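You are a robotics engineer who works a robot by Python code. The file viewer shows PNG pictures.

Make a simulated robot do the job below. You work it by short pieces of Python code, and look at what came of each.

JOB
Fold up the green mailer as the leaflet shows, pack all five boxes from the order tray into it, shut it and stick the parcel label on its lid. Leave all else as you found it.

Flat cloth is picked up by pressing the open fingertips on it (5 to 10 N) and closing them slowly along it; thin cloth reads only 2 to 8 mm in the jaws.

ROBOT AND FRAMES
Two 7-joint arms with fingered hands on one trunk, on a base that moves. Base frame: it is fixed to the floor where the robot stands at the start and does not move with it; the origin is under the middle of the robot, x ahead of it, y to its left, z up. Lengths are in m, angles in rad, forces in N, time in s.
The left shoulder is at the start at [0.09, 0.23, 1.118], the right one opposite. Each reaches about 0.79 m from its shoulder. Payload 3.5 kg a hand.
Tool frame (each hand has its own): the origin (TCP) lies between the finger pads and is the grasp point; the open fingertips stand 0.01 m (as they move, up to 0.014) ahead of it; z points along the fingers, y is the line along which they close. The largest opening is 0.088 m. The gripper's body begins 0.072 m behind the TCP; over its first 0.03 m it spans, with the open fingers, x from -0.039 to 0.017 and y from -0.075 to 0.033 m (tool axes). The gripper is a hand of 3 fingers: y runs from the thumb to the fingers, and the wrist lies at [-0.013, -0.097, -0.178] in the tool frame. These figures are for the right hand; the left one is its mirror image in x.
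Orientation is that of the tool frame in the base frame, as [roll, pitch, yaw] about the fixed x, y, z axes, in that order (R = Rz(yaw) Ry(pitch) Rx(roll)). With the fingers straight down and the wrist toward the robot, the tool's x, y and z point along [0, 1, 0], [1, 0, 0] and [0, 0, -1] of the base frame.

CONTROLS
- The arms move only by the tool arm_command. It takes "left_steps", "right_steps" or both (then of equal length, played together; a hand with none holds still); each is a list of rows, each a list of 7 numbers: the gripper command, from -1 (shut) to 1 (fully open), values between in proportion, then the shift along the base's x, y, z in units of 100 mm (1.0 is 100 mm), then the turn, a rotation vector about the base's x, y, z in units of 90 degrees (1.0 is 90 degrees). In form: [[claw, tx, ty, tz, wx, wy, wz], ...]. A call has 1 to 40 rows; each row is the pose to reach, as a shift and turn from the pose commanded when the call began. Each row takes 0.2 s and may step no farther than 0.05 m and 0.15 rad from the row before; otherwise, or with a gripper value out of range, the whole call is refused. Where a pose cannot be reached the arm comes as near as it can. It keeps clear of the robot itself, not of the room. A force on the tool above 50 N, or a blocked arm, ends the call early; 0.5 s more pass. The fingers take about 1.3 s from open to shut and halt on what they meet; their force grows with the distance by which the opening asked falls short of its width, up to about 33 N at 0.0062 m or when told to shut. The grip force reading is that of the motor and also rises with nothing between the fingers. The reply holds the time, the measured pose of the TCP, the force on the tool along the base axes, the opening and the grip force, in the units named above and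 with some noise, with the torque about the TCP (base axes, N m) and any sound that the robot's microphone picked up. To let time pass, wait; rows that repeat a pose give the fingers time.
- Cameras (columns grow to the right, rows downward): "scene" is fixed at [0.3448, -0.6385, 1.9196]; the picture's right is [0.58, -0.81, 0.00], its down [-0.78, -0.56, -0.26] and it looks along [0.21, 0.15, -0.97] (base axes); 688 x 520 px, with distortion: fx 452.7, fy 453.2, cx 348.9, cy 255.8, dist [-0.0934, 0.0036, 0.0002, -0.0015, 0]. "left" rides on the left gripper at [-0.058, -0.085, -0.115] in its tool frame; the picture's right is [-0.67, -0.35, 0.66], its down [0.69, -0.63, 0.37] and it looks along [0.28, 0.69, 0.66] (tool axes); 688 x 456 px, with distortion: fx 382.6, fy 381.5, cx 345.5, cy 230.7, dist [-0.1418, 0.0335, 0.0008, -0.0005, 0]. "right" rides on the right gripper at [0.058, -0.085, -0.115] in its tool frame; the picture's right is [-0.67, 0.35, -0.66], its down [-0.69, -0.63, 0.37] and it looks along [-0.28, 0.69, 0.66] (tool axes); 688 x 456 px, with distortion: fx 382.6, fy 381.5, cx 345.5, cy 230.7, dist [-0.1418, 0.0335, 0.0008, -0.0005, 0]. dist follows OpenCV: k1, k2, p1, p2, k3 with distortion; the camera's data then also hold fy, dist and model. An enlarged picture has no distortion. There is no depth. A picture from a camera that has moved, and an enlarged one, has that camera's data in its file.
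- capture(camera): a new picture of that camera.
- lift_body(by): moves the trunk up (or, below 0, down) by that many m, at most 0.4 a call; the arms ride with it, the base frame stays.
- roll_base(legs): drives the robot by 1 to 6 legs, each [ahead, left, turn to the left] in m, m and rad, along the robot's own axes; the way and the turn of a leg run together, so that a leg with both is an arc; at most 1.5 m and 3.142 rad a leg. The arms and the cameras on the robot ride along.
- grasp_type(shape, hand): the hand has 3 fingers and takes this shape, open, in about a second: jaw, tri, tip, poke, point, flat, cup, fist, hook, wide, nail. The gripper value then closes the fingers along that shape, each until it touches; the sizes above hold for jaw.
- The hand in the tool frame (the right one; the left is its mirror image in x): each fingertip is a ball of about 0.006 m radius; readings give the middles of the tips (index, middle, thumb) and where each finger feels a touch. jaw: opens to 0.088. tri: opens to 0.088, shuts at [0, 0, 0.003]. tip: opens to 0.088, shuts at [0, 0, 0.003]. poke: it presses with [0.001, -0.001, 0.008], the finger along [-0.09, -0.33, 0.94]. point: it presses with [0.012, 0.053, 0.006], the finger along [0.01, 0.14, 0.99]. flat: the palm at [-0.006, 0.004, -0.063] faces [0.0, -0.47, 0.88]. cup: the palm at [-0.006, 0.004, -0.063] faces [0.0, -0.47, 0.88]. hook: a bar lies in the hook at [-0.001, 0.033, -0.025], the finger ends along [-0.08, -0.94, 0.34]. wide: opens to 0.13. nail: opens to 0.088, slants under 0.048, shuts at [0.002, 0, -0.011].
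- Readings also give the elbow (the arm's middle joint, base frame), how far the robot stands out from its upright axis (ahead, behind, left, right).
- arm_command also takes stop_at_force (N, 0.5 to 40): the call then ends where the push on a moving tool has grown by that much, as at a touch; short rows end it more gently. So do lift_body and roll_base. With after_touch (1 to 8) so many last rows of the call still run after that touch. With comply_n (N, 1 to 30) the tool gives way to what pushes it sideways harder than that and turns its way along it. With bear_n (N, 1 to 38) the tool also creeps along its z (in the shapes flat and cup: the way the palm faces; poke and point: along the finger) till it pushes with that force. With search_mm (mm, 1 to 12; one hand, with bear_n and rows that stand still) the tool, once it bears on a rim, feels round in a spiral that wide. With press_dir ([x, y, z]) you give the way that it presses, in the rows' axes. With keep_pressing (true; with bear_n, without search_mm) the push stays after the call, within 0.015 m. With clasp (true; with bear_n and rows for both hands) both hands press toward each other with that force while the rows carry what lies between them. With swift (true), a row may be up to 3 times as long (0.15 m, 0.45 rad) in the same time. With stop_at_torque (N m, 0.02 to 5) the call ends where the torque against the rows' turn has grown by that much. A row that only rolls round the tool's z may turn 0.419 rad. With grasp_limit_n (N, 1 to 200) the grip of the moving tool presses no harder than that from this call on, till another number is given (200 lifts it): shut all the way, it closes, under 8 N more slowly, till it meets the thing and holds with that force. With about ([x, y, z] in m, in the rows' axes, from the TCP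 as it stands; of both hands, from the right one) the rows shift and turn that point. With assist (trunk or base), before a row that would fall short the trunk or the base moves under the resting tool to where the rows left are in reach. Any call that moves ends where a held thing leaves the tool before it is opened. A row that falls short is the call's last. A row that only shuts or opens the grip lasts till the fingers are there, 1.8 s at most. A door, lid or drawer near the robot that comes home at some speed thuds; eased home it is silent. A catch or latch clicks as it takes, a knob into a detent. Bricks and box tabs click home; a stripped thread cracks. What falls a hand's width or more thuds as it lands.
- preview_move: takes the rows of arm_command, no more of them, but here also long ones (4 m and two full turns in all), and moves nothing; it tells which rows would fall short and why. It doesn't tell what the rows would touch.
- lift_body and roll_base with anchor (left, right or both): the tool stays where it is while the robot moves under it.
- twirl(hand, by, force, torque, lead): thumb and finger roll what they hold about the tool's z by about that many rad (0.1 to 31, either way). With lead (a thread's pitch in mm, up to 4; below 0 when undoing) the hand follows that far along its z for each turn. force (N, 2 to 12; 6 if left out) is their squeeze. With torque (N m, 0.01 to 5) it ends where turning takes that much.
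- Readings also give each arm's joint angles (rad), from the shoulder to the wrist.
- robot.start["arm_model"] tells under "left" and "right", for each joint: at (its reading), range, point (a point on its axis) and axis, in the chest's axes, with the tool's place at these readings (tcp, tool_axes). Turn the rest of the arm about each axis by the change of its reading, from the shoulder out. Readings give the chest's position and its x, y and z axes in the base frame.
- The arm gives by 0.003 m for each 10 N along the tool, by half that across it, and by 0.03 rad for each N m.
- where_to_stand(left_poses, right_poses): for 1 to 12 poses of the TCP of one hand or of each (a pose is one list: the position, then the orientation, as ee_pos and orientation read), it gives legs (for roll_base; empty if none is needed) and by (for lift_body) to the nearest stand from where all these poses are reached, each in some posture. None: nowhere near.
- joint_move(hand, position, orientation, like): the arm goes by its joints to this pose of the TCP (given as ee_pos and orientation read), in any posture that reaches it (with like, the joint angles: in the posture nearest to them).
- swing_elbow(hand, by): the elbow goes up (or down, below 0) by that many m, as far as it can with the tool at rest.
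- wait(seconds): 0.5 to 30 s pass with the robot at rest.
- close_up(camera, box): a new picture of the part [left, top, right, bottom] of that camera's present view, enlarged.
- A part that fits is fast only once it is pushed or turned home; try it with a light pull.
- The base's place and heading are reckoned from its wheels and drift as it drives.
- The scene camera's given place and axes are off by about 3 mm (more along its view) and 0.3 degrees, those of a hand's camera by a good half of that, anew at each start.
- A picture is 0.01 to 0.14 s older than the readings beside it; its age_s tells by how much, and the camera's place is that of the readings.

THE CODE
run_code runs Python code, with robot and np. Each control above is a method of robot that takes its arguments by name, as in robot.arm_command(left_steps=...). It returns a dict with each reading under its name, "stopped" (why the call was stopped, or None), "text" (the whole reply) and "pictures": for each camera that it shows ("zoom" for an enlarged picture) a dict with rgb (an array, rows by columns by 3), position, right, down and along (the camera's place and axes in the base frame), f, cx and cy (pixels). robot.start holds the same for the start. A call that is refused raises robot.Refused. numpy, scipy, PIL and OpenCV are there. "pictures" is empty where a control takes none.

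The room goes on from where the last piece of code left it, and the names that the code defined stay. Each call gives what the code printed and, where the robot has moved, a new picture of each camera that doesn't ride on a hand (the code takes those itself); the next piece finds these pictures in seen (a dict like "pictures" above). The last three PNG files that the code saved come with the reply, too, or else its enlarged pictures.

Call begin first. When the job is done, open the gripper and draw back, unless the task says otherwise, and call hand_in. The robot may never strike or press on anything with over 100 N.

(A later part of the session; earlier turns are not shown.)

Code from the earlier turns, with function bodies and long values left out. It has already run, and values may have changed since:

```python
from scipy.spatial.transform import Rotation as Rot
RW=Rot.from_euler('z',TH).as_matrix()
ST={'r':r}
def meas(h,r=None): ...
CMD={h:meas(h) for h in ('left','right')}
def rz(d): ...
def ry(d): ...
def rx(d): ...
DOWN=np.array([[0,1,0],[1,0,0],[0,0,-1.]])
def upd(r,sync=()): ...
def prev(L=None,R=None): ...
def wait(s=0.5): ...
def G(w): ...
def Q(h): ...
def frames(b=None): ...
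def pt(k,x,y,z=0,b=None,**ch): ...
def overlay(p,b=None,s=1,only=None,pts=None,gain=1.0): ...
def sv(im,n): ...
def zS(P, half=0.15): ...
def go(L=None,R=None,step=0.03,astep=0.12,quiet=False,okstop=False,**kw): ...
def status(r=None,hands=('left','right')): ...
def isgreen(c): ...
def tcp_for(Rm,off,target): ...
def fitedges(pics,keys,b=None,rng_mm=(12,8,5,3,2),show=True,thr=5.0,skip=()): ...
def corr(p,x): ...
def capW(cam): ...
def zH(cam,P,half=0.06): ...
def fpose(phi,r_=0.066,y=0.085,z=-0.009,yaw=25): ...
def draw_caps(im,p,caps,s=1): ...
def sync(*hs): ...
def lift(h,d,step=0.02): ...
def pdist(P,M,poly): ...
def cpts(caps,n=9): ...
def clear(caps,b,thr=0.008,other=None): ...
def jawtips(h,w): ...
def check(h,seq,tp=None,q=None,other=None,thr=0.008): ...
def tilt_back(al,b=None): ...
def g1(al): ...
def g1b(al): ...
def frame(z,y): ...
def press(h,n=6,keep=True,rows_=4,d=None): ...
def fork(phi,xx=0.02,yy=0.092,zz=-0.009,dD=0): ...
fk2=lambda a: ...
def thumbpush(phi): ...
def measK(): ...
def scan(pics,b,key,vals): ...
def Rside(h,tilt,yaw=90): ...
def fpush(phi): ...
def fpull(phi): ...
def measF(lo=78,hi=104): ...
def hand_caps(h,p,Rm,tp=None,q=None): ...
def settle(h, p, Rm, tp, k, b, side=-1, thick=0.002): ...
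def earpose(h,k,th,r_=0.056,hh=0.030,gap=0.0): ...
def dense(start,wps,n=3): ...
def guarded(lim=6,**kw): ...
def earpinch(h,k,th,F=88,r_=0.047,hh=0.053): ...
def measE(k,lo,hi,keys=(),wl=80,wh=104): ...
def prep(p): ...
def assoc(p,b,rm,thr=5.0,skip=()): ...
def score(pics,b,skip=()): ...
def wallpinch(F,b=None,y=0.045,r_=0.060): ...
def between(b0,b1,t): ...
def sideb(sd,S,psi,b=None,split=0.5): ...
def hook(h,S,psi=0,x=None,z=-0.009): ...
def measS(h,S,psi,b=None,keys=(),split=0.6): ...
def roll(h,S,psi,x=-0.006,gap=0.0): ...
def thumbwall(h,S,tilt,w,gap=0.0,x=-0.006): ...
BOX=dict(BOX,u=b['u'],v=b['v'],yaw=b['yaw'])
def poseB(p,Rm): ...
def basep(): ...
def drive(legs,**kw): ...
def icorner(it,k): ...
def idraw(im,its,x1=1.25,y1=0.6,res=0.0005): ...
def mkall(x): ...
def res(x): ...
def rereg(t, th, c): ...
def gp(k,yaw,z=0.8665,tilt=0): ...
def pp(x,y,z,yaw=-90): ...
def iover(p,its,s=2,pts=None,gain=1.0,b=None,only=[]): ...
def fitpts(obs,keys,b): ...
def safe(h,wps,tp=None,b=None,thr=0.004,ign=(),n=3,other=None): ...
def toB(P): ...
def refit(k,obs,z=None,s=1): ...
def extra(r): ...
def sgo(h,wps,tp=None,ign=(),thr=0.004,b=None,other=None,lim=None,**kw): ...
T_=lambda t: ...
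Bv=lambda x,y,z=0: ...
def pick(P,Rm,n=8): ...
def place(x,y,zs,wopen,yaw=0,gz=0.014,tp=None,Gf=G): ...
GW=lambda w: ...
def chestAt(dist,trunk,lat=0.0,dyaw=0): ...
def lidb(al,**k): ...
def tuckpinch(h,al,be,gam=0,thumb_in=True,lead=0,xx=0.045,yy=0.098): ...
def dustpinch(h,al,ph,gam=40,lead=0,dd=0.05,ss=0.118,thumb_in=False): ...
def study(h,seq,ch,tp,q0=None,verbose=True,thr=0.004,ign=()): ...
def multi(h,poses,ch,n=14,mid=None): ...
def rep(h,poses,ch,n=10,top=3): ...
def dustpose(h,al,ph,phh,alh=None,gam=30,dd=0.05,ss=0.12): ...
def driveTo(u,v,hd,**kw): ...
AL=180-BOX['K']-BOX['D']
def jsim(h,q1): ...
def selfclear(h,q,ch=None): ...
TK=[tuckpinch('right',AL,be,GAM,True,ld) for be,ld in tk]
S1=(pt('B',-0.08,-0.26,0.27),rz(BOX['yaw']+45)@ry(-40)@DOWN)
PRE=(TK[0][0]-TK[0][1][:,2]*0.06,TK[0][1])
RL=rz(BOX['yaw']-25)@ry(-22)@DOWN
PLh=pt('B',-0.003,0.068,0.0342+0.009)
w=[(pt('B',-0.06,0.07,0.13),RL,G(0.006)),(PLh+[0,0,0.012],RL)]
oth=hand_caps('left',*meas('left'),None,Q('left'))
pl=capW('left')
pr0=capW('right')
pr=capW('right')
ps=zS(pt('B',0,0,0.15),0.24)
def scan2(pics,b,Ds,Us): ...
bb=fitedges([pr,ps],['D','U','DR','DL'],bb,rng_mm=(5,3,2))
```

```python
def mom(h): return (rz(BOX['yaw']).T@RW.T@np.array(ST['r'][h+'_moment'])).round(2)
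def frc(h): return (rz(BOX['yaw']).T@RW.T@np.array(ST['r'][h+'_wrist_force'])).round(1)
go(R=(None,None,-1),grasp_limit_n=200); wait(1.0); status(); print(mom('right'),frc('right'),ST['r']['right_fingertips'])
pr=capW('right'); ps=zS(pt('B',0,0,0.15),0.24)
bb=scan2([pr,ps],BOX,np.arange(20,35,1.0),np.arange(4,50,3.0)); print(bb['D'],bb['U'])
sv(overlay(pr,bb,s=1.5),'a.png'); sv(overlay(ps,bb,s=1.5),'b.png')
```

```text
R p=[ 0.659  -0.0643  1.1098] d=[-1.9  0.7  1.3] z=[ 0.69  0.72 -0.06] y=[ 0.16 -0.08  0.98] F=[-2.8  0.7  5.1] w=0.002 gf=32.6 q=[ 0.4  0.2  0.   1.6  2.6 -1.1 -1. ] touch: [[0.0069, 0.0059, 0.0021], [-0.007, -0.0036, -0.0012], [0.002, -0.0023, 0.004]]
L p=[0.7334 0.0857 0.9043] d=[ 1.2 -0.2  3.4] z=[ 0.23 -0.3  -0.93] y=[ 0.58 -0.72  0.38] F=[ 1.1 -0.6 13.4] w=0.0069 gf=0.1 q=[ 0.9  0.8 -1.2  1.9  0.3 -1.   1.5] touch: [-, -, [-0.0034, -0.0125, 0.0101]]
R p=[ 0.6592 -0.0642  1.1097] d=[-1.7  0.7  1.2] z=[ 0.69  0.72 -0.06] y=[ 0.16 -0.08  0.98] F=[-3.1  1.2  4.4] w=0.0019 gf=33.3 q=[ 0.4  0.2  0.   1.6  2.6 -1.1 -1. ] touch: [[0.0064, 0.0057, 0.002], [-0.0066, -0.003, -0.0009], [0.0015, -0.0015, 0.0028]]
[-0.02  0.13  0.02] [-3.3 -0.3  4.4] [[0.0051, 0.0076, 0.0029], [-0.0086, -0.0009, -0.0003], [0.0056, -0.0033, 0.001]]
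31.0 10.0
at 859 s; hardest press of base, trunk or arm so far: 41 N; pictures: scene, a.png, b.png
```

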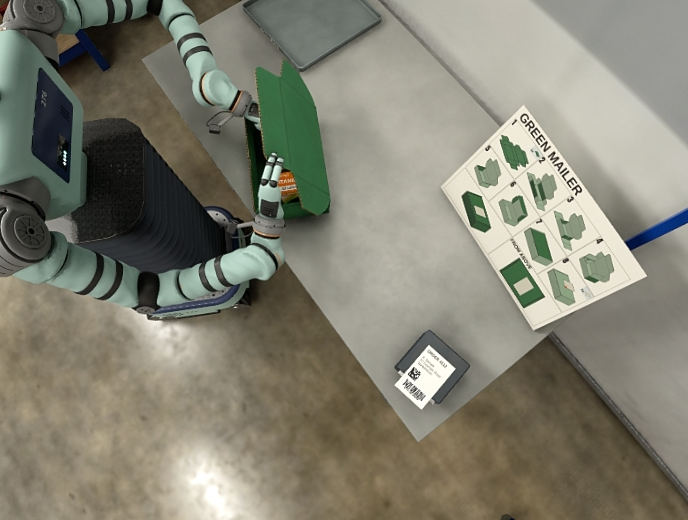

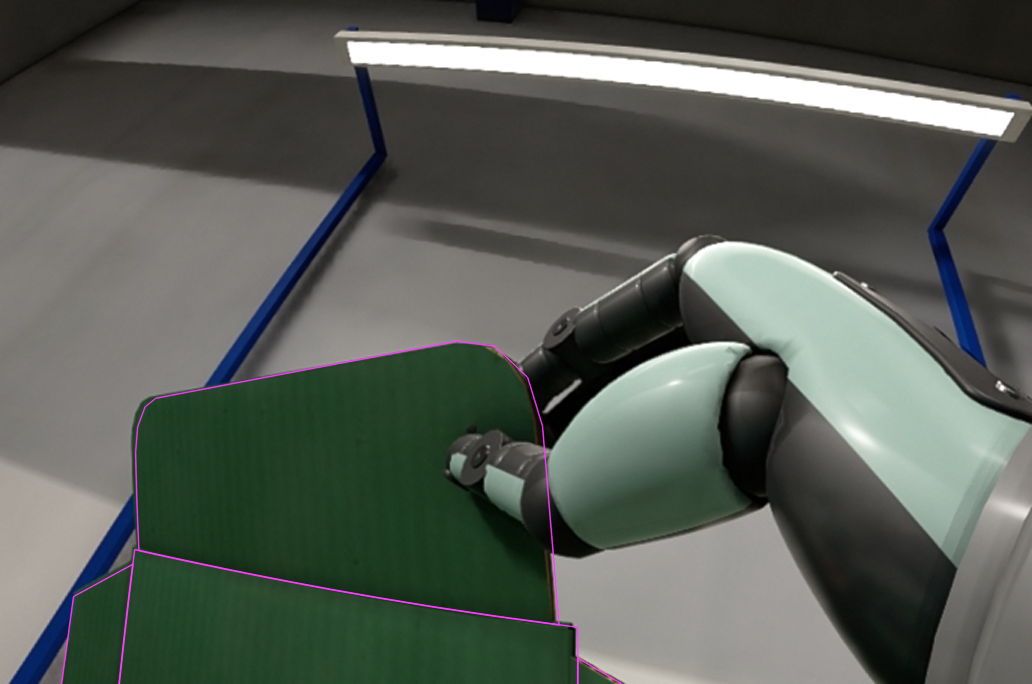

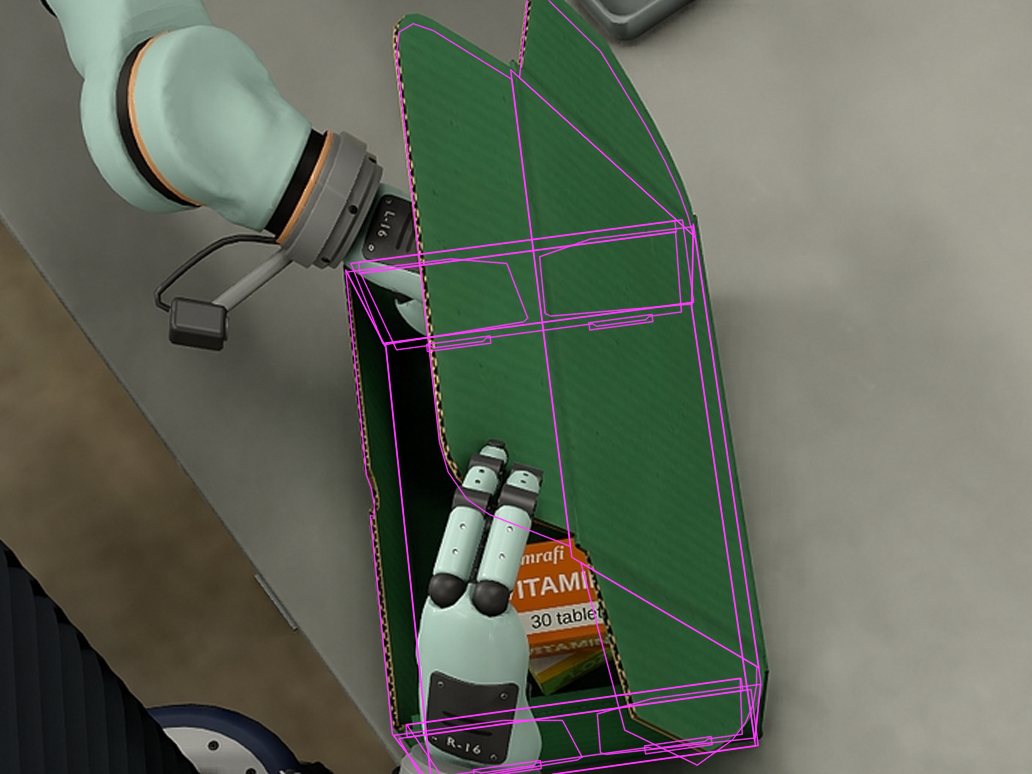

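```python
HG=lambda: pt('D',0,-0.098,0)
def DU(pics,b=None,Ds=np.arange(5,45,2.0),Us=np.arange(4,110,4.0)):
    # lid and tuck angles, coarse to fine
    b=b or BOX; bb=scan2(pics,b,Ds,Us); return scan2(pics,bb,bb['D']+np.arange(-1,1.1,1),bb['U']+np.arange(-3,3.1,1.5))
for k in range(4):
    P,Rm=CMD['right']; d=HG()-P; d/=np.linalg.norm(d); ey=rz(BOX['yaw'])[:,1]; d-=ey*(d@ey)
    Rn=Rot.from_rotvec(-ey*np.radians(2.5)).as_matrix()@Rm
    r=go(R=(P+d*0.004,Rn),step=0.002,stop_at_force=12,quiet=True); wait(0.5)
    print(k,frc('right'),mom('right'),frc('left'),np.round(ST['r']['right_fingertips'],4).tolist(),ST['r']['right_width'])
    if np.linalg.norm(frc('right'))>20 or r['stopped']: break
pr=capW('right'); ps=zS(pt('B',0,0,0.15),0.24)
bb=DU([pr,ps],Ds=np.arange(16,35,2.0),Us=np.arange(4,70,4.0)); print(bb['D'],bb['U'],(np.linalg.inv(frames(bb)['U'])@np.r_[meas('right')[0],1]).round(4))
sv(overlay(pr,bb,s=1.5),'a.png'); sv(overlay(ps,bb,s=1.5),'b.png')
```

```text
0 [-6.  -1.4 10.2] [-0.03  0.14  0.08] [3.3 0.4 9.1] [[0.0047, 0.0097, 0.0027], [-0.0086, -0.0009, -0.0003], [0.0045, -0.003, 0.0]] 0.002
1 [-7.1 -0.4 14.2] [-0.03  0.11  0.08] [ 1.7  0.5 12.6] [[0.0047, 0.0097, 0.0027], [-0.0091, -0.0015, 0.0003], [0.0051, -0.0017, 0.0006]] 0.0023
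2 [-5.5 -1.6  9.4] [-0.19  0.07  0.09] [ 1.8 -0.3 12.9] [[0.0054, 0.0091, 0.0032], [-0.0079, -0.0023, 0.0005], [0.0116, 0.0028, -0.0023]] 0.0008
3 [-4.8 -1.8  7.8] [-0.2   0.07  0.18] [-2.   0.2 14.7] [[0.0034, 0.0076, 0.003], [-0.0094, -0.004, -0.001], [0.0129, 0.0069, -0.0046]] 0.0005
31.0 13.0 [ 0.0238 -0.0984 -0.001   1.    ]
at 864 s; hardest press of base, trunk or arm so far: 41 N; pictures: scene, a.png, b.png
```

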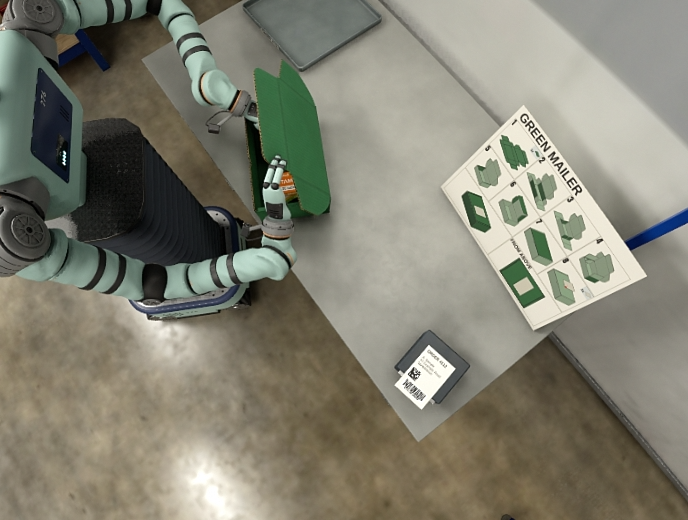

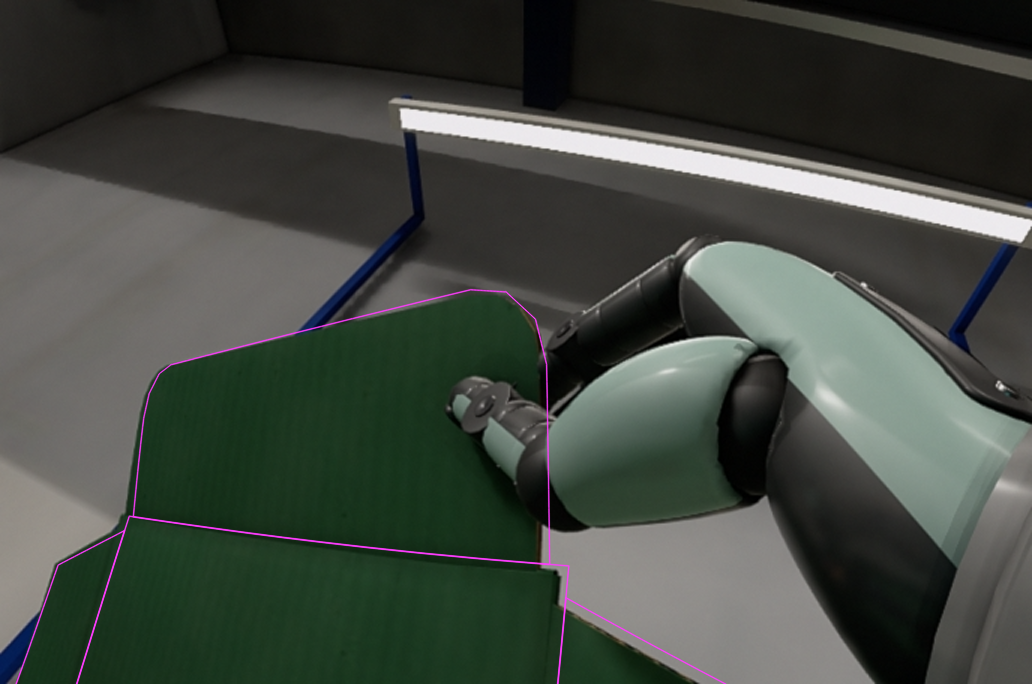

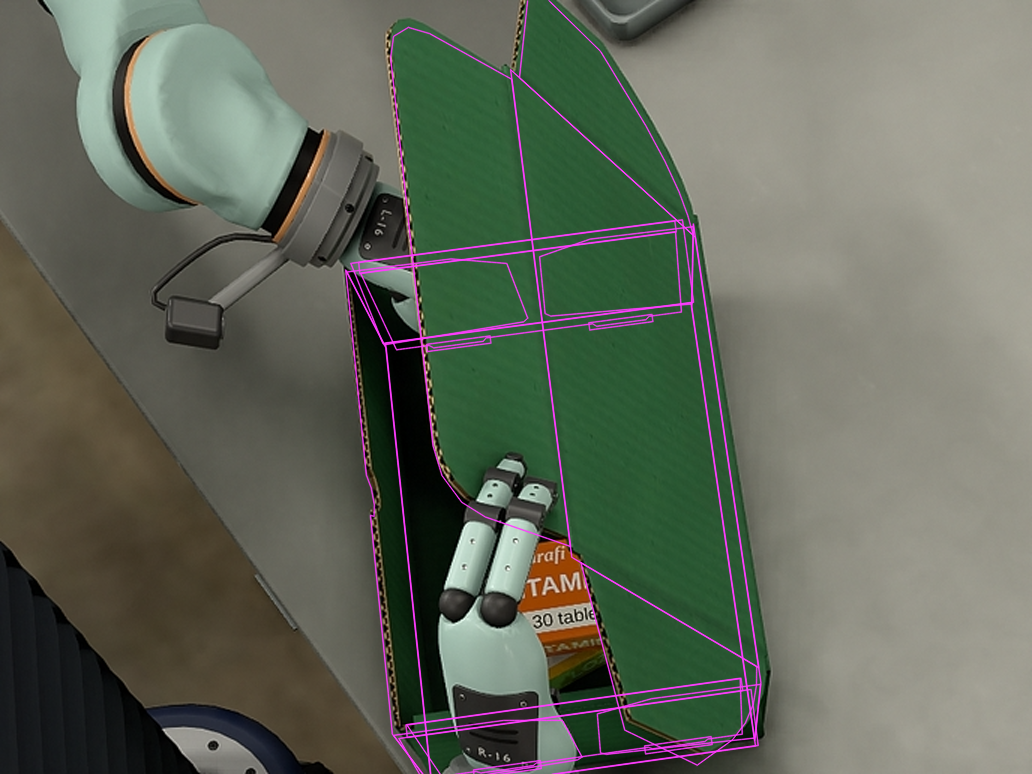

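```python
P,Rm=CMD['right']
go(R=(P+Bv(-0.002,0,0.008),Rm,G(0.05)),step=0.003); wait(0.5)
guarded(4,R=(CMD['right'][0]-Rm[:,2]*0.07,Rm))
wait(0.5); pr=capW('right'); pl=capW('left'); ps=zS(pt('B',0,0,0.15),0.24)
bb=DU([pr,ps],Ds=np.arange(16,35,2.0),Us=np.arange(0,20,4.0)); bb=fitedges([pr,pl,ps],['u','v','yaw','D','U','DL','DR'],bb,rng_mm=(5,3,2))
sv(overlay(pr,bb,s=1.5),'a.png'); sv(overlay(ps,bb,s=1.5),'b.png')
def tuckfork(al,be,dl,y=-0.07,xx=0.016,gap=0.0,yaw=0):
    b=lidb(al,U=be); M=frames(dict(b,U=be+dl))['U'][:3,:3]; Rm=frame(-M[:,0],-M[:,2])
    if yaw: Rm=Rm@rx(0)@ry(yaw)
    return tcp_for(Rm,[0,-0.010,0.002],pt('U',xx,y,0.006+gap,b=b)),Rm
oth=hand_caps('left',*meas('left'),None,Q('left'))
fk_=[(72,3,5),(78,3,22),(86,8,24),(88,20,24),(88,35,24),(88,48,24),(88,58,24)]
seq=[tuckfork(*a) for a in fk_]
q=check('right',[('S1',S1,BOX),('up',tuckfork(72,3,5,xx=0.095),BOX)]+[(a,p,lidb(a[0],U=a[1])) for a,p in zip(fk_,seq)],tp=jawtips('right',0.008),other=oth,thr=0.01)
prev(R=[S1,tuckfork(72,3,5,xx=0.095)]+seq)
```

```text
R p=[ 0.6653 -0.0666  1.1026] d=[-0.2  0.7  0.4] z=[ 0.7   0.71 -0.  ] y=[ 0.01 -0.    1.  ] F=[-0.4  0.8  0.3] w=0.0242 gf=0.0 q=[ 0.5  0.2  0.1  1.5  2.7 -1.3 -1.2] 
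R p=[ 0.616  -0.1161  1.1016] d=[-0.6  1.1 -0.8] z=[ 0.7   0.71 -0.  ] y=[ 0.01 -0.    1.  ] F=[-1.  -0.7  0.1] w=0.05 gf=0.1 q=[ 0.4  0.2  0.2  1.5  2.7 -1.5 -1. ] 
{'u': 0.707, 'v': 0.0267, 'yaw': -25.4, 'D': 26.9, 'U': 5.6, 'DL': -0.1, 'DR': 1.3} n 273 med mm 0.48
S1 [ 0.517 -0.172  1.123] q [ 0.   1.   0.3  2.2  1.9 -0.9 -0.1]  {}
up [ 0.681 -0.041  1.179] q [ 1.1  0.5 -0.6  2.1  1.1 -2.4  1.9]  {}
(72, 3, 5) [ 0.706 -0.054  1.105] q [ 1.   0.6 -0.7  2.   0.8 -2.   1.7]  {'td-D': 10, 'palm-U': 0, 'f0d-U': 5, 'f1d-U': 5, 'tp-U': 5, 'td-U': -1}
(78, 3, 22) [ 0.721 -0.061  1.112] q [ 1.   0.6 -0.8  2.   0.6 -1.8  1.7]  {'td-D': 10, 'palm-U': 8, 'f0p-U': 1, 'f0d-U': 4, 'f1p-U': 1, 'f1d-U': 4, 'td-U': -1}
(86, 8, 24) [ 0.742 -0.072  1.116] q [ 1.1  0.6 -0.8  1.9  0.6 -1.8  1.7]  {'td-D': 10, 'palm-U': 9, 'f0p-U': -1, 'f0d-U': 4, 'f1p-U': -1, 'f1d-U': 4, 'td-U': -1}
(88, 20, 24) [ 0.744 -0.073  1.115] q [ 1.   0.6 -0.9  2.   0.3 -1.7  1.8]  {'td-D': 10, 'palm-U': 9, 'f0p-U': -1, 'f0d-U': 4, 'f1p-U': -1, 'f1d-U': 4, 'td-U': -1}
(88, 35, 24) [ 0.739 -0.07   1.113] q [ 0.9  0.6 -1.   1.9 -0.1 -1.6  1.9]  {'td-D': 10, 'palm-U': 9, 'f0p-U': -1, 'f0d-U': 4, 'f1p-U': -1, 'f1d-U': 4, 'td-U': -1}
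(88, 48, 24) [ 0.735 -0.069  1.11 ] q [ 0.9  0.6 -1.1  1.9 -0.5 -1.6  2.1]  {'palm-U': 9, 'f0p-U': -1, 'f0d-U': 4, 'f1p-U': -1, 'f1d-U': 4, 'td-U': -1}
(88, 58, 24) [ 0.733 -0.067  1.107] q [ 0.9  0.6 -1.2  1.8 -0.7 -1.6  2.2]  {'palm-U': 9, 'f0p-U': -1, 'f0d-U': 4, 'f1p-U': -1, 'f1d-U': 4, 'td-U': -1}
every row is in reach
right fingertips at the last pose, as now bent (base frame): [[0.686, -0.286, 1.137], [0.676, -0.298, 1.137], [0.677, -0.285, 1.075]]
at 870 s; hardest press of base, trunk or arm so far: 41 N; pictures: scene, a.png, b.png
```

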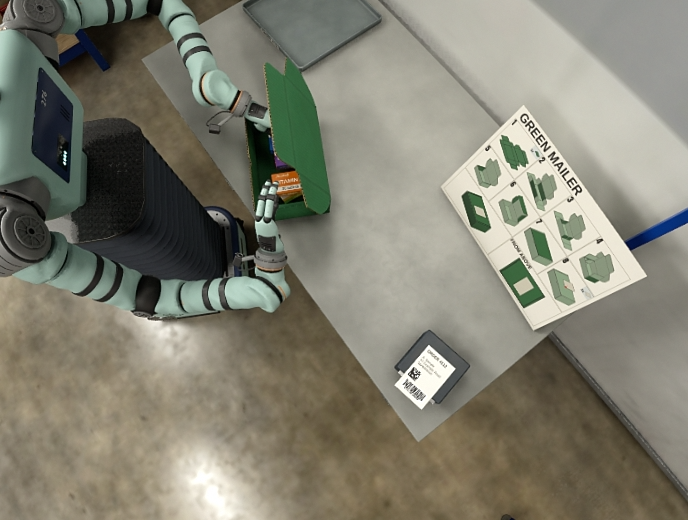

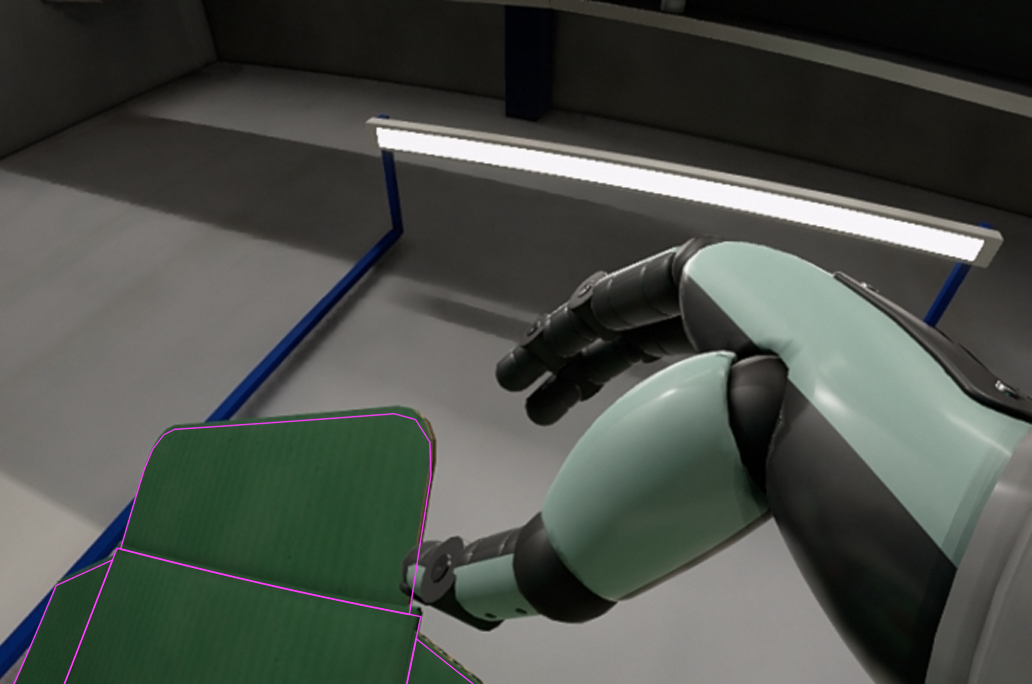

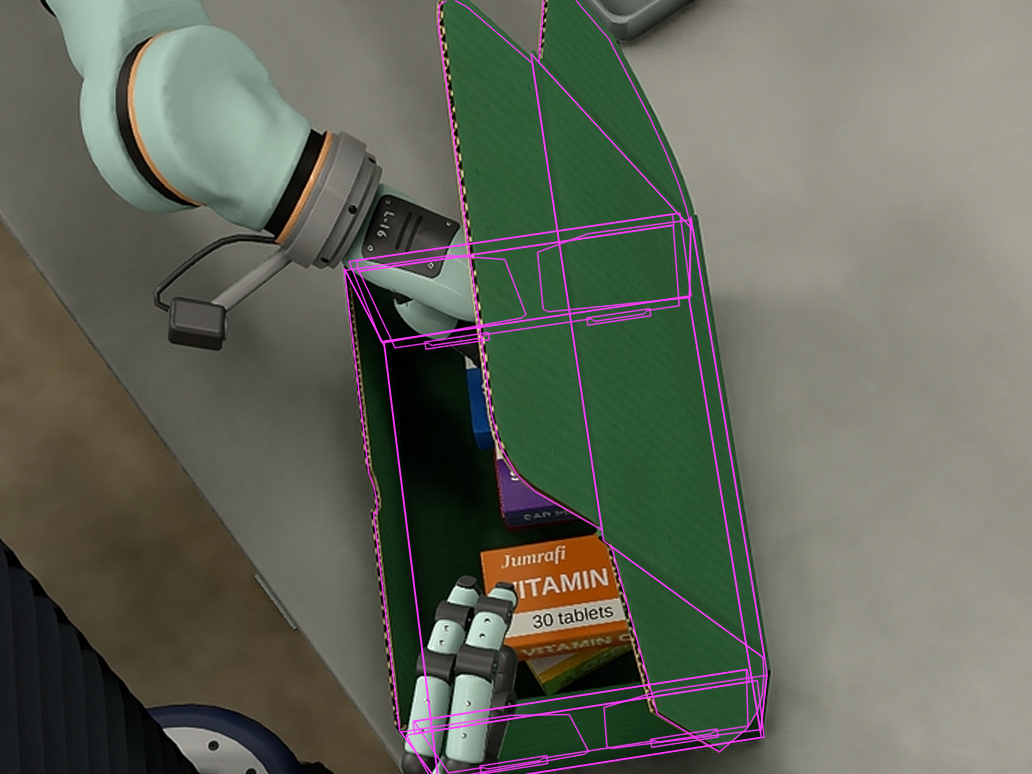

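```python
BOX.update(bb); AL=180-BOX['K']-BOX['D']; print(AL)
U0=BOX['U']
fk_=[(AL,U0,22),(78,8,24),(88,18,24),(96,35,24),(103,55,24),(108,72,24),(110,86,24)]
seq=[tuckfork(*a,xx=0.018) for a in fk_]
q=check('right',[(a,p,lidb(a[0],U=a[1])) for a,p in zip(fk_,seq)],tp=jawtips('right',0.008),other=oth,thr=0.02,q=[1.1,0.5,-0.6,2.1,1.1,-2.4,1.9])
UP=tuckfork(AL,U0,14,xx=0.10,gap=0.014); IN=tuckfork(AL,U0,14,xx=0.022,gap=0.004)
sgo('right',[S1,(UP[0]+Bv(-0.04,-0.04,0.02),UP[1]),UP+(G(0.035),)],other=oth,thr=0.008)
IN=(IN[0],IN[1]); print(safe('right',[IN],tp=jawtips('right',0.035),thr=0.002))
pr=capW('right'); sv(overlay(pr,s=1.5),'a.png')
prev(R=[IN]+seq)
```

```text
67.99005448352167
(np.float64(67.99005448352167), np.float64(5.601496189698103), 22) [ 0.695 -0.045  1.104] q [ 1.   0.7 -1.   2.2  0.2 -1.8  1.9]  {'f0d-D': 19, 'f1d-D': 20, 'td-D': 12, 'palm-U': 9, 'f0p-U': 2, 'f0d-U': 4, 'f1p-U': 2, 'f1d-U': 4, 'tp-U': 10, 'td-U': -1}
(78, 8, 24) [ 0.722 -0.058  1.114] q [ 1.   0.7 -0.9  2.1  0.4 -1.8  1.8]  {'f0d-D': 20, 'td-D': 12, 'palm-U': 11, 'f0p-U': 0, 'f0d-U': 4, 'f1p-U': 1, 'f1d-U': 4, 'tp-U': 11, 'td-U': -1}
(88, 18, 24) [ 0.748 -0.07   1.117] q [ 1.1  0.7 -1.   1.9  0.4 -1.7  1.8]  {'f0d-D': 20, 'td-D': 12, 'palm-U': 11, 'f0p-U': 0, 'f0d-U': 4, 'f1p-U': 1, 'f1d-U': 4, 'tp-U': 11, 'td-U': -1}
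(96, 35, 24) [ 0.765 -0.079  1.115] q [ 1.1  0.7 -1.   1.9  0.1 -1.5  1.9]  {'td-D': 12, 'palm-U': 11, 'f0p-U': 0, 'f0d-U': 4, 'f1p-U': 1, 'f1d-U': 4, 'tp-U': 11, 'td-U': -1}
(103, 55, 24) [ 0.779 -0.085  1.109] q [ 1.   0.6 -1.1  1.7 -0.3 -1.5  2.1]  {'td-D': 12, 'palm-U': 11, 'f0p-U': 0, 'f0d-U': 4, 'f1p-U': 1, 'f1d-U': 4, 'tp-U': 11, 'td-U': -1}
(108, 72, 24) [ 0.788 -0.089  1.102] q [ 1.   0.6 -1.2  1.6 -0.6 -1.4  2.3]  {'td-D': 12, 'palm-U': 11, 'f0p-U': 0, 'f0d-U': 4, 'f1p-U': 1, 'f1d-U': 4, 'tp-U': 11, 'td-U': -1}
(110, 86, 24) [ 0.79  -0.09   1.096] q [ 1.   0.5 -1.2  1.4 -0.8 -1.5  2.5]  {'td-D': 11, 'palm-U': 11, 'f0p-U': 0, 'f0d-U': 4, 'f1p-U': 1, 'f1d-U': 4, 'tp-U': 11, 'td-U': -1}
  unsafe 4 [ 0.571 -0.086  1.168] [ 0.6  0.4  0.   2.5  1.  -1.9  0.9] 0.032 {}
  unsafe 5 [ 0.597 -0.043  1.19 ] [ 0.6 -0.4 -0.2  2.5  0.  -1.9  0.4] 0.011 {}
Traceback (most recent call last):
  File "code149", line 7, in <module>
    sgo('right',[S1,(UP[0]+Bv(-0.04,-0.04,0.02),UP[1]),UP+(G(0.035),)],other=oth,thr=0.008)
    ~~~^^^^^^^^^^^^^^^^^^^^^^^^^^^^^^^^^^^^^^^^^^^^^^^^^^^^^^^^^^^^^^^^^^^^^^^^^^^^^^^^^^^^
  File "code120", line 7, in sgo
    if not safe(h,wps,tp,b,thr,ign,other=other): raise Halt('unsafe')
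                                                 ^^^^^^^^^^^^^^^^^^^^
Halt: unsafe
at 870 s; hardest press of base, trunk or arm so far: 41 N; pictures: none, as the robot has not moved
```

```python
w=[(pt('B',0.0,-0.19,0.33),rz(BOX['yaw']+55)@ry(-55)@DOWN),(pt('B',0.02,-0.14,0.355),rz(BOX['yaw']+25)@ry(-40)@DOWN),UP+(G(0.035),)]
sgo('right',w,other=oth,thr=0.008)
print(safe('right',[IN],tp=jawtips('right',0.035),thr=0.002))
wait(0.5); pr=capW('right'); sv(overlay(pr,s=1.5),'a.png')
prev(R=[IN]+seq)
```

```text
R p=[ 0.6495 -0.021   1.1693] d=[-1.1  3.1 -0.6] z=[ 0.6  -0.29 -0.75] y=[ 0.67 -0.32  0.67] F=[ 0.2 -0.8 -0.5] w=0.0338 gf=0.0 q=[ 0.8  0.3 -0.6  2.3  0.5 -2.2  1.5] 
True
every row is in reach
right fingertips at the last pose, as now bent (base frame): [[0.731, -0.324, 1.119], [0.721, -0.335, 1.12], [0.726, -0.326, 1.072]]
at 874 s; hardest press of base, trunk or arm so far: 41 N; pictures: scene, a.png
```

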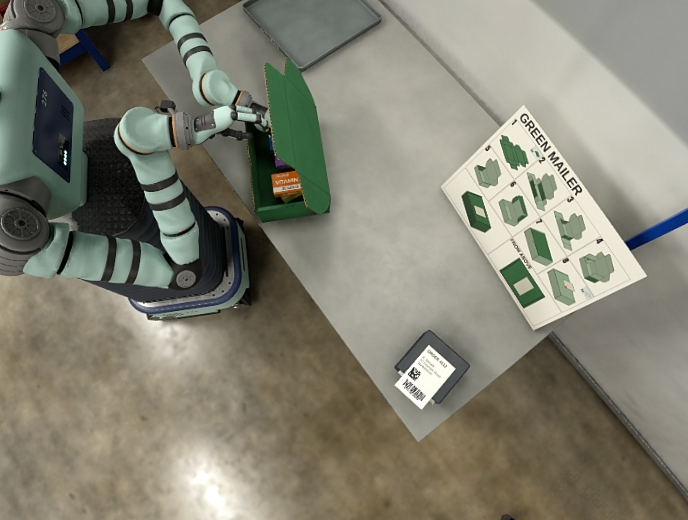

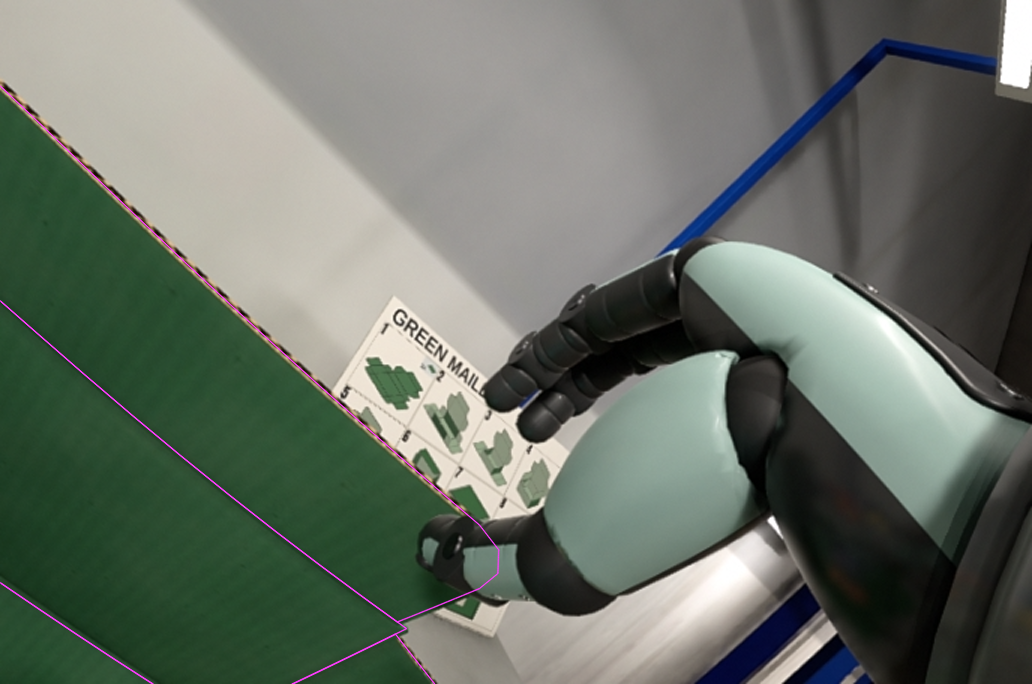

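```python
guarded(4,R=[tuckfork(AL,U0,14,xx=0.085,gap=0.004),IN])
go(R=seq[0]+(G(0.008),),step=0.003,astep=0.05,stop_at_force=8); wait(0.6)
def rep2(h='right'): print(frc(h),mom(h),'L',frc('left'),np.round(ST['r'][h+'_fingertips'],4).tolist(),ST['r'][h+'_width'])
rep2()
for i in (1,2,3):
    guarded(10,R=seq[i],astep=0.05,step=0.006); wait(0.5); rep2()
pr=capW('right'); pl=capW('left'); ps=zS(pt('B',0.04,0,0.15),0.24)
bb=DU([pr,ps],Ds=np.arange(-9,12,2.0),Us=np.arange(10,50,4.0)); print(180-bb['K']-bb['D'],bb['U'])
sv(overlay(pr,bb,s=1.5),'a.png'); sv(overlay(ps,bb,s=1.5),'b.png')
```

```text
R p=[ 0.6908 -0.0421  1.1039] d=[-0.5  1.3 -1.5] z=[ 0.6  -0.29 -0.74] y=[ 0.67 -0.32  0.67] F=[-0.3 -0.4  0. ] w=0.0338 gf=0.0 q=[ 0.8  0.4 -0.7  2.2  0.3 -1.8  1.5] 
R p=[ 0.6948 -0.0424  1.1041] d=[-0.3  2.8 -0.4] z=[ 0.69 -0.33 -0.65] y=[ 0.58 -0.28  0.76] F=[ 0.3  0.3 -0.3] w=0.0129 gf=12.0 q=[ 0.8  0.5 -0.8  2.2  0.1 -1.7  1.6] touch: [[0.0082, 0.0181, -0.0435], -, -]
[-0.8  0.5  0.8] [ 0.05  0.13 -0.03] L [-1.   0.5 14.4] [[0.005, 0.0051, 0.0017], [-0.009, 0.0058, 0.001], [0.0009, -0.0035, -0.0003]] 0.0088
R p=[ 0.721  -0.0554  1.1135] d=[-1.2  2.7 -0.5] z=[ 0.62 -0.3  -0.72] y=[ 0.65 -0.31  0.69] F=[-0.3  0.6  0.7] w=0.0078 gf=1.7 q=[ 0.8  0.5 -0.7  2.1  0.3 -1.7  1.5] touch: [[0.0083, 0.0167, -0.0427], -, [0.0003, -0.0035, 0.0039]]
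[-0.8 -0.   1.1] [0.04 0.06 0.  ] L [ 1.   0.8 12.1] [[0.0046, 0.0087, 0.0034], [-0.0093, 0.0089, 0.0029], [-0.0003, -0.0096, 0.0018]] 0.0079
R p=[ 0.7483 -0.069   1.1177] d=[0.5 1.3 0.2] z=[ 0.62 -0.3  -0.73] y=[ 0.65 -0.31  0.69] F=[-3.   0.5  4. ] w=0.0074 gf=0.5 q=[ 0.9  0.5 -0.7  1.9  0.3 -1.6  1.5] touch: [[0.0085, 0.0189, -0.0428], -, [0.0004, -0.0084, 0.0052]]
[-1.6 -0.5  3.9] [ 0.06  0.18 -0.03] L [ 1.2 -0.5 11.9] [[0.0047, 0.0098, 0.0031], [-0.0086, 0.0099, 0.0037], [0.0005, -0.0122, 0.003]] 0.0074
R p=[ 0.7622 -0.0758  1.1168] d=[-3.   2.7  1.4] z=[ 0.72 -0.34 -0.61] y=[ 0.55 -0.26  0.79] F=[-1.8  0.4  6.7] w=0.0075 gf=0.2 q=[ 0.9  0.5 -0.8  1.9  0.  -1.5  1.6] touch: [[0.0076, 0.0207, -0.043], -, [-0.0006, -0.0092, 0.0051]]
[-3.6  1.1  6.3] [ 0.05  0.32 -0.04] L [ 0.3 -1.1 12.1] [[0.0047, 0.0098, 0.0031], [-0.0086, 0.0099, 0.0037], [-0.0004, -0.0125, 0.0028]] 0.0075
93.86056963631984 31.0
at 886 s; hardest press of base, trunk or arm so far: 41 N; pictures: scene, a.png, b.png
```

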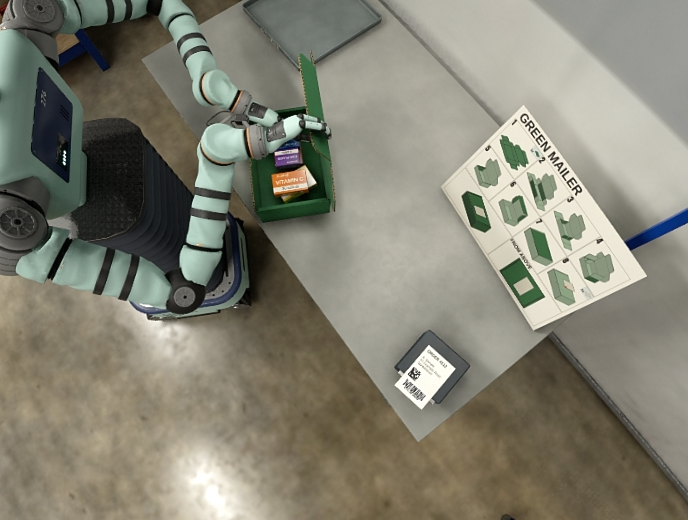

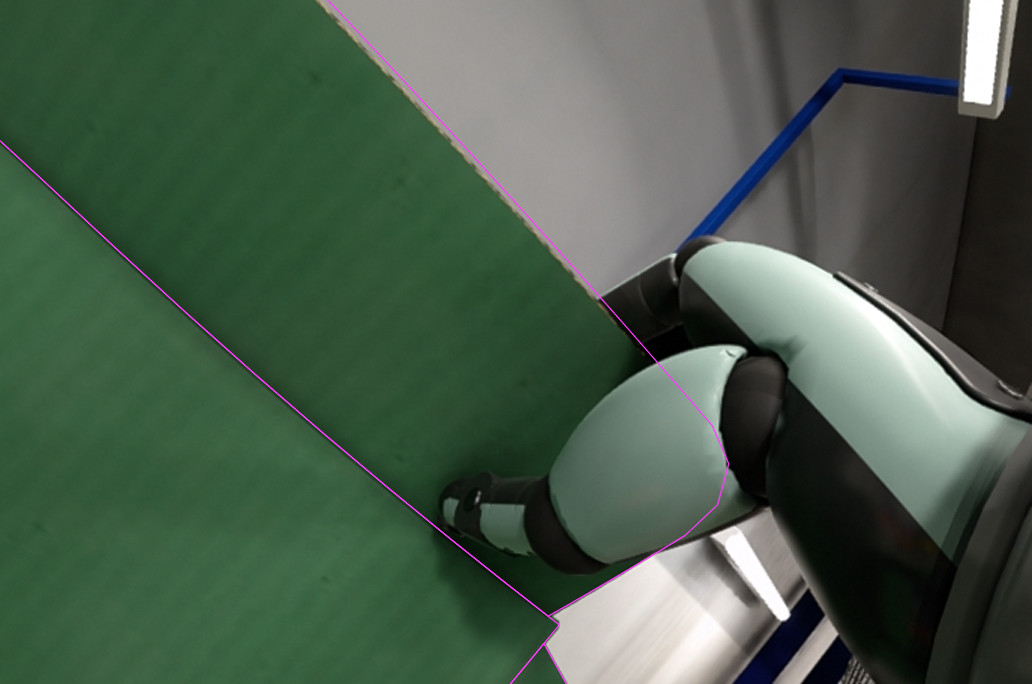

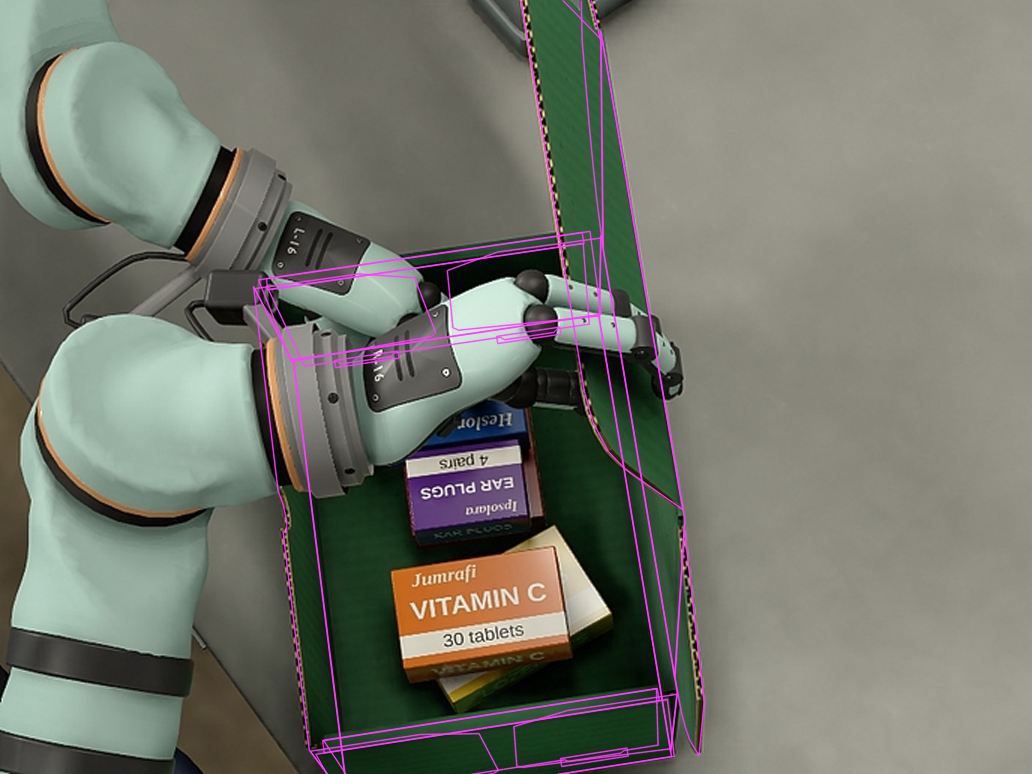

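```python
for a in [(101,46,26),(104,58,26),(108,72,26),(111,88,25)]:
    p=tuckfork(*a,xx=0.019)
    guarded(10,R=p,astep=0.05,step=0.006,quiet=True); wait(0.5); print(a); rep2()
    if np.linalg.norm(frc('right'))>15: break
status()
pr=capW('right'); pl=capW('left'); ps=zS(pt('B',0.04,0,0.15),0.24)
bb=DU([pr,ps],Ds=np.arange(-23,-5,2.0),Us=np.arange(60,100,4.0)); print(180-bb['K']-bb['D'],bb['U'])
sv(overlay(pr,bb,s=1.5),'a.png'); sv(overlay(ps,bb,s=1.5),'b.png')
```

```text
(101, 46, 26)
[-1.7  0.1  3.6] [ 0.06  0.25 -0.01] L [-0.2 -0.3 12.7] [[0.0047, 0.0098, 0.0031], [-0.0086, 0.0099, 0.0037], [-0.0004, -0.0125, 0.0028]] 0.0073
(104, 58, 26)
[-1.3  0.   3.9] [ 0.04  0.25 -0.04] L [-0.2 -0.6 13.5] [[0.0047, 0.0098, 0.0031], [-0.0086, 0.0099, 0.0037], [-0.0002, -0.0121, 0.0032]] 0.0072
(108, 72, 26)
[-1.5  0.1  2.9] [ 0.03  0.23 -0.01] L [ 1.  -1.2 12.7] [[0.0047, 0.0098, 0.0031], [-0.0087, 0.0089, 0.0033], [0.0, -0.0109, 0.0016]] 0.0085
(111, 88, 25)
[-0.2 -0.3  1.4] [0.02 0.13 0.  ] L [ 1.4 -1.1 11.5] [[0.0046, 0.0076, 0.0032], [-0.0088, 0.0081, 0.0031], [-0.0006, -0.0107, 0.0028]] 0.0078
L p=[0.7327 0.0867 0.9029] d=[0.6 0.7 2. ] z=[ 0.23 -0.3  -0.93] y=[ 0.58 -0.72  0.38] F=[ 0.8 -1.6 11.5] w=0.0074 gf=0.1 q=[ 0.8  0.8 -1.2  1.9  0.3 -1.   1.5] touch: [-, -, [-0.0028, -0.0112, 0.0099]]
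R p=[ 0.7909 -0.0896  1.0943] d=[-0.5  1.3 -1. ] z=[ 0.9  -0.43  0.03] y=[-0.03  0.01  1.  ] F=[-0.4 -0.2  1.4] w=0.0078 gf=1.7 q=[ 0.9  0.4 -1.   1.3 -1.1 -1.4  2.4] touch: [[0.0079, 0.0191, -0.0437], -, [0.0, -0.0052, 0.0041]]
109.86056963631984 95.0
at 893 s; hardest press of base, trunk or arm so far: 41 N; pictures: scene, a.png, b.png
```

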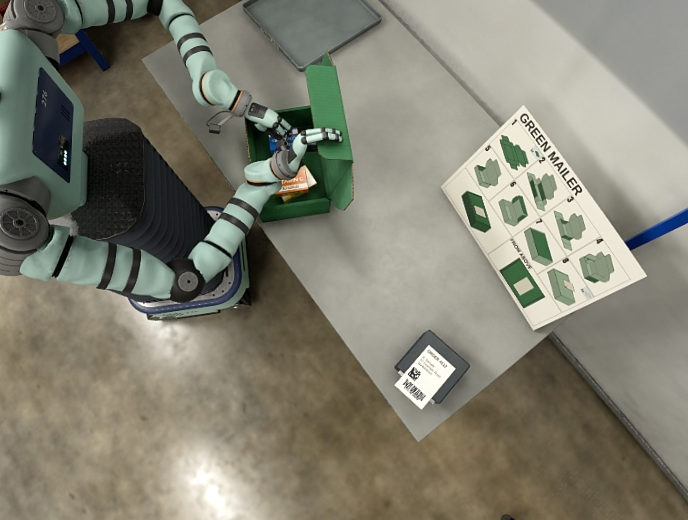

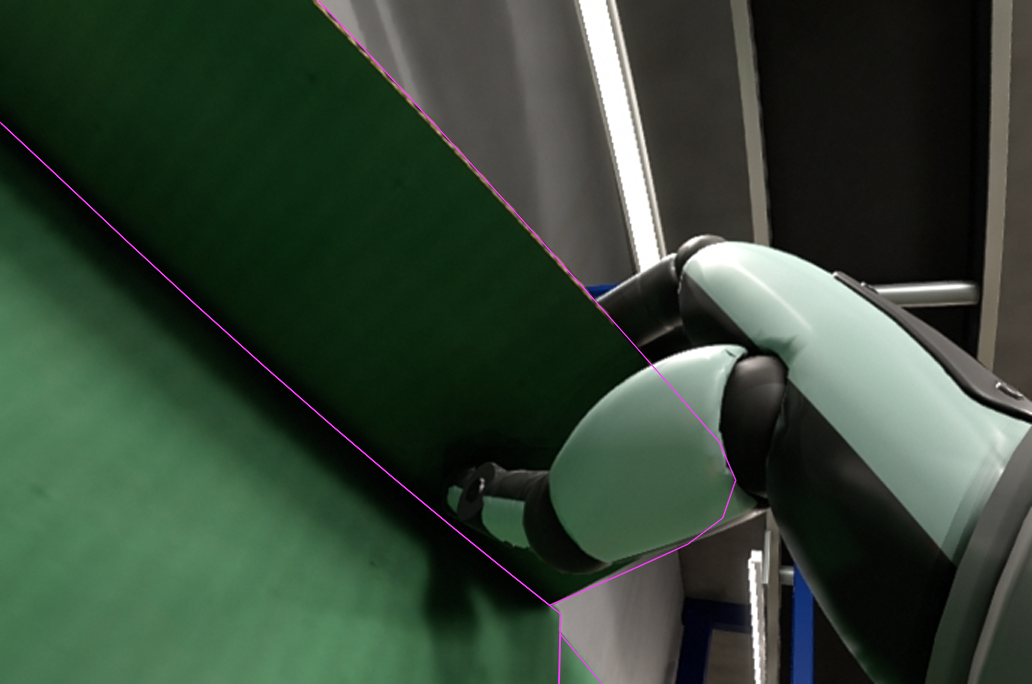

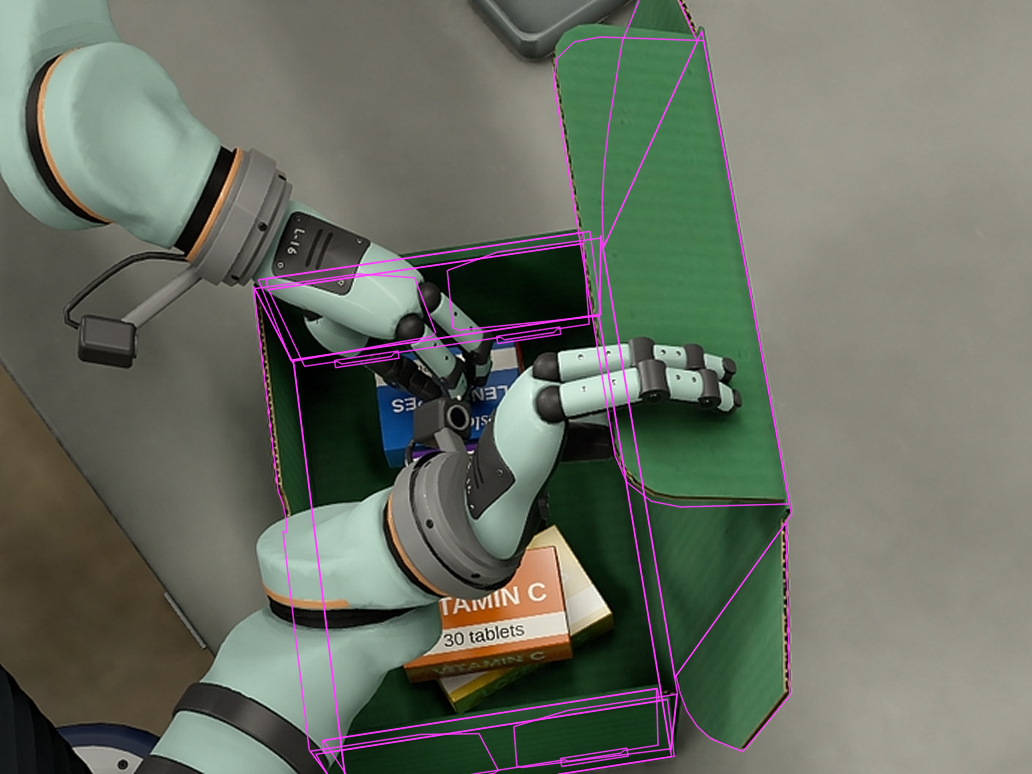

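```python
go(R=tuckfork(92,66,14,xx=0.024,gap=0.002)+(G(0.012),),astep=0.06,step=0.008,stop_at_force=8); wait(0.5); rep2()
go(R=(None,None,G(0.04))); wait(0.7); rep2()
pr=capW('right'); ps=zS(pt('B',0.04,0,0.15),0.24)
bb=DU([pr,ps],Ds=np.arange(-11,18,2.0),Us=np.arange(44,90,4.0)); a_,u_=180-bb['K']-bb['D'],bb['U']; print(a_,u_)
sv(overlay(pr,bb,s=1.5),'a.png'); sv(overlay(ps,bb,s=1.5),'b.png')
```

```text
R p=[ 0.7401 -0.0651  1.107 ] d=[-0.9  1.9 -0.7] z=[ 0.89 -0.41 -0.21] y=[ 0.19 -0.09  0.98] F=[-0.2 -1.6  0.5] w=0.0104 gf=0.1 q=[ 0.8  0.5 -0.9  1.8 -0.7 -1.3  2. ] 
[ 1.  -0.6  0. ] [ 0.05  0.03 -0.02] L [ 0.1 -0.1 12.4] [[0.0052, 0.0097, 0.0026], [-0.0093, 0.0102, 0.003], [0.0003, -0.012, 0.0023]] 0.0104
R p=[ 0.7401 -0.0651  1.1069] d=[-0.9  1.9 -0.8] z=[ 0.89 -0.42 -0.21] y=[ 0.19 -0.08  0.98] F=[-0.5  0.2 -0.2] w=0.039 gf=0.0 q=[ 0.8  0.5 -0.9  1.8 -0.7 -1.3  2. ] 
[0.  0.3 0.9] [0.03 0.01 0.  ] L [ 0.1  0.6 12.2] [[0.0049, 0.026, 0.0028], [-0.0091, 0.0255, 0.0028], [-0.0005, -0.0258, 0.0014]] 0.0393
92.86056963631984 65.0
at 898 s; hardest press of base, trunk or arm so far: 41 N; pictures: scene, a.png, b.png
```

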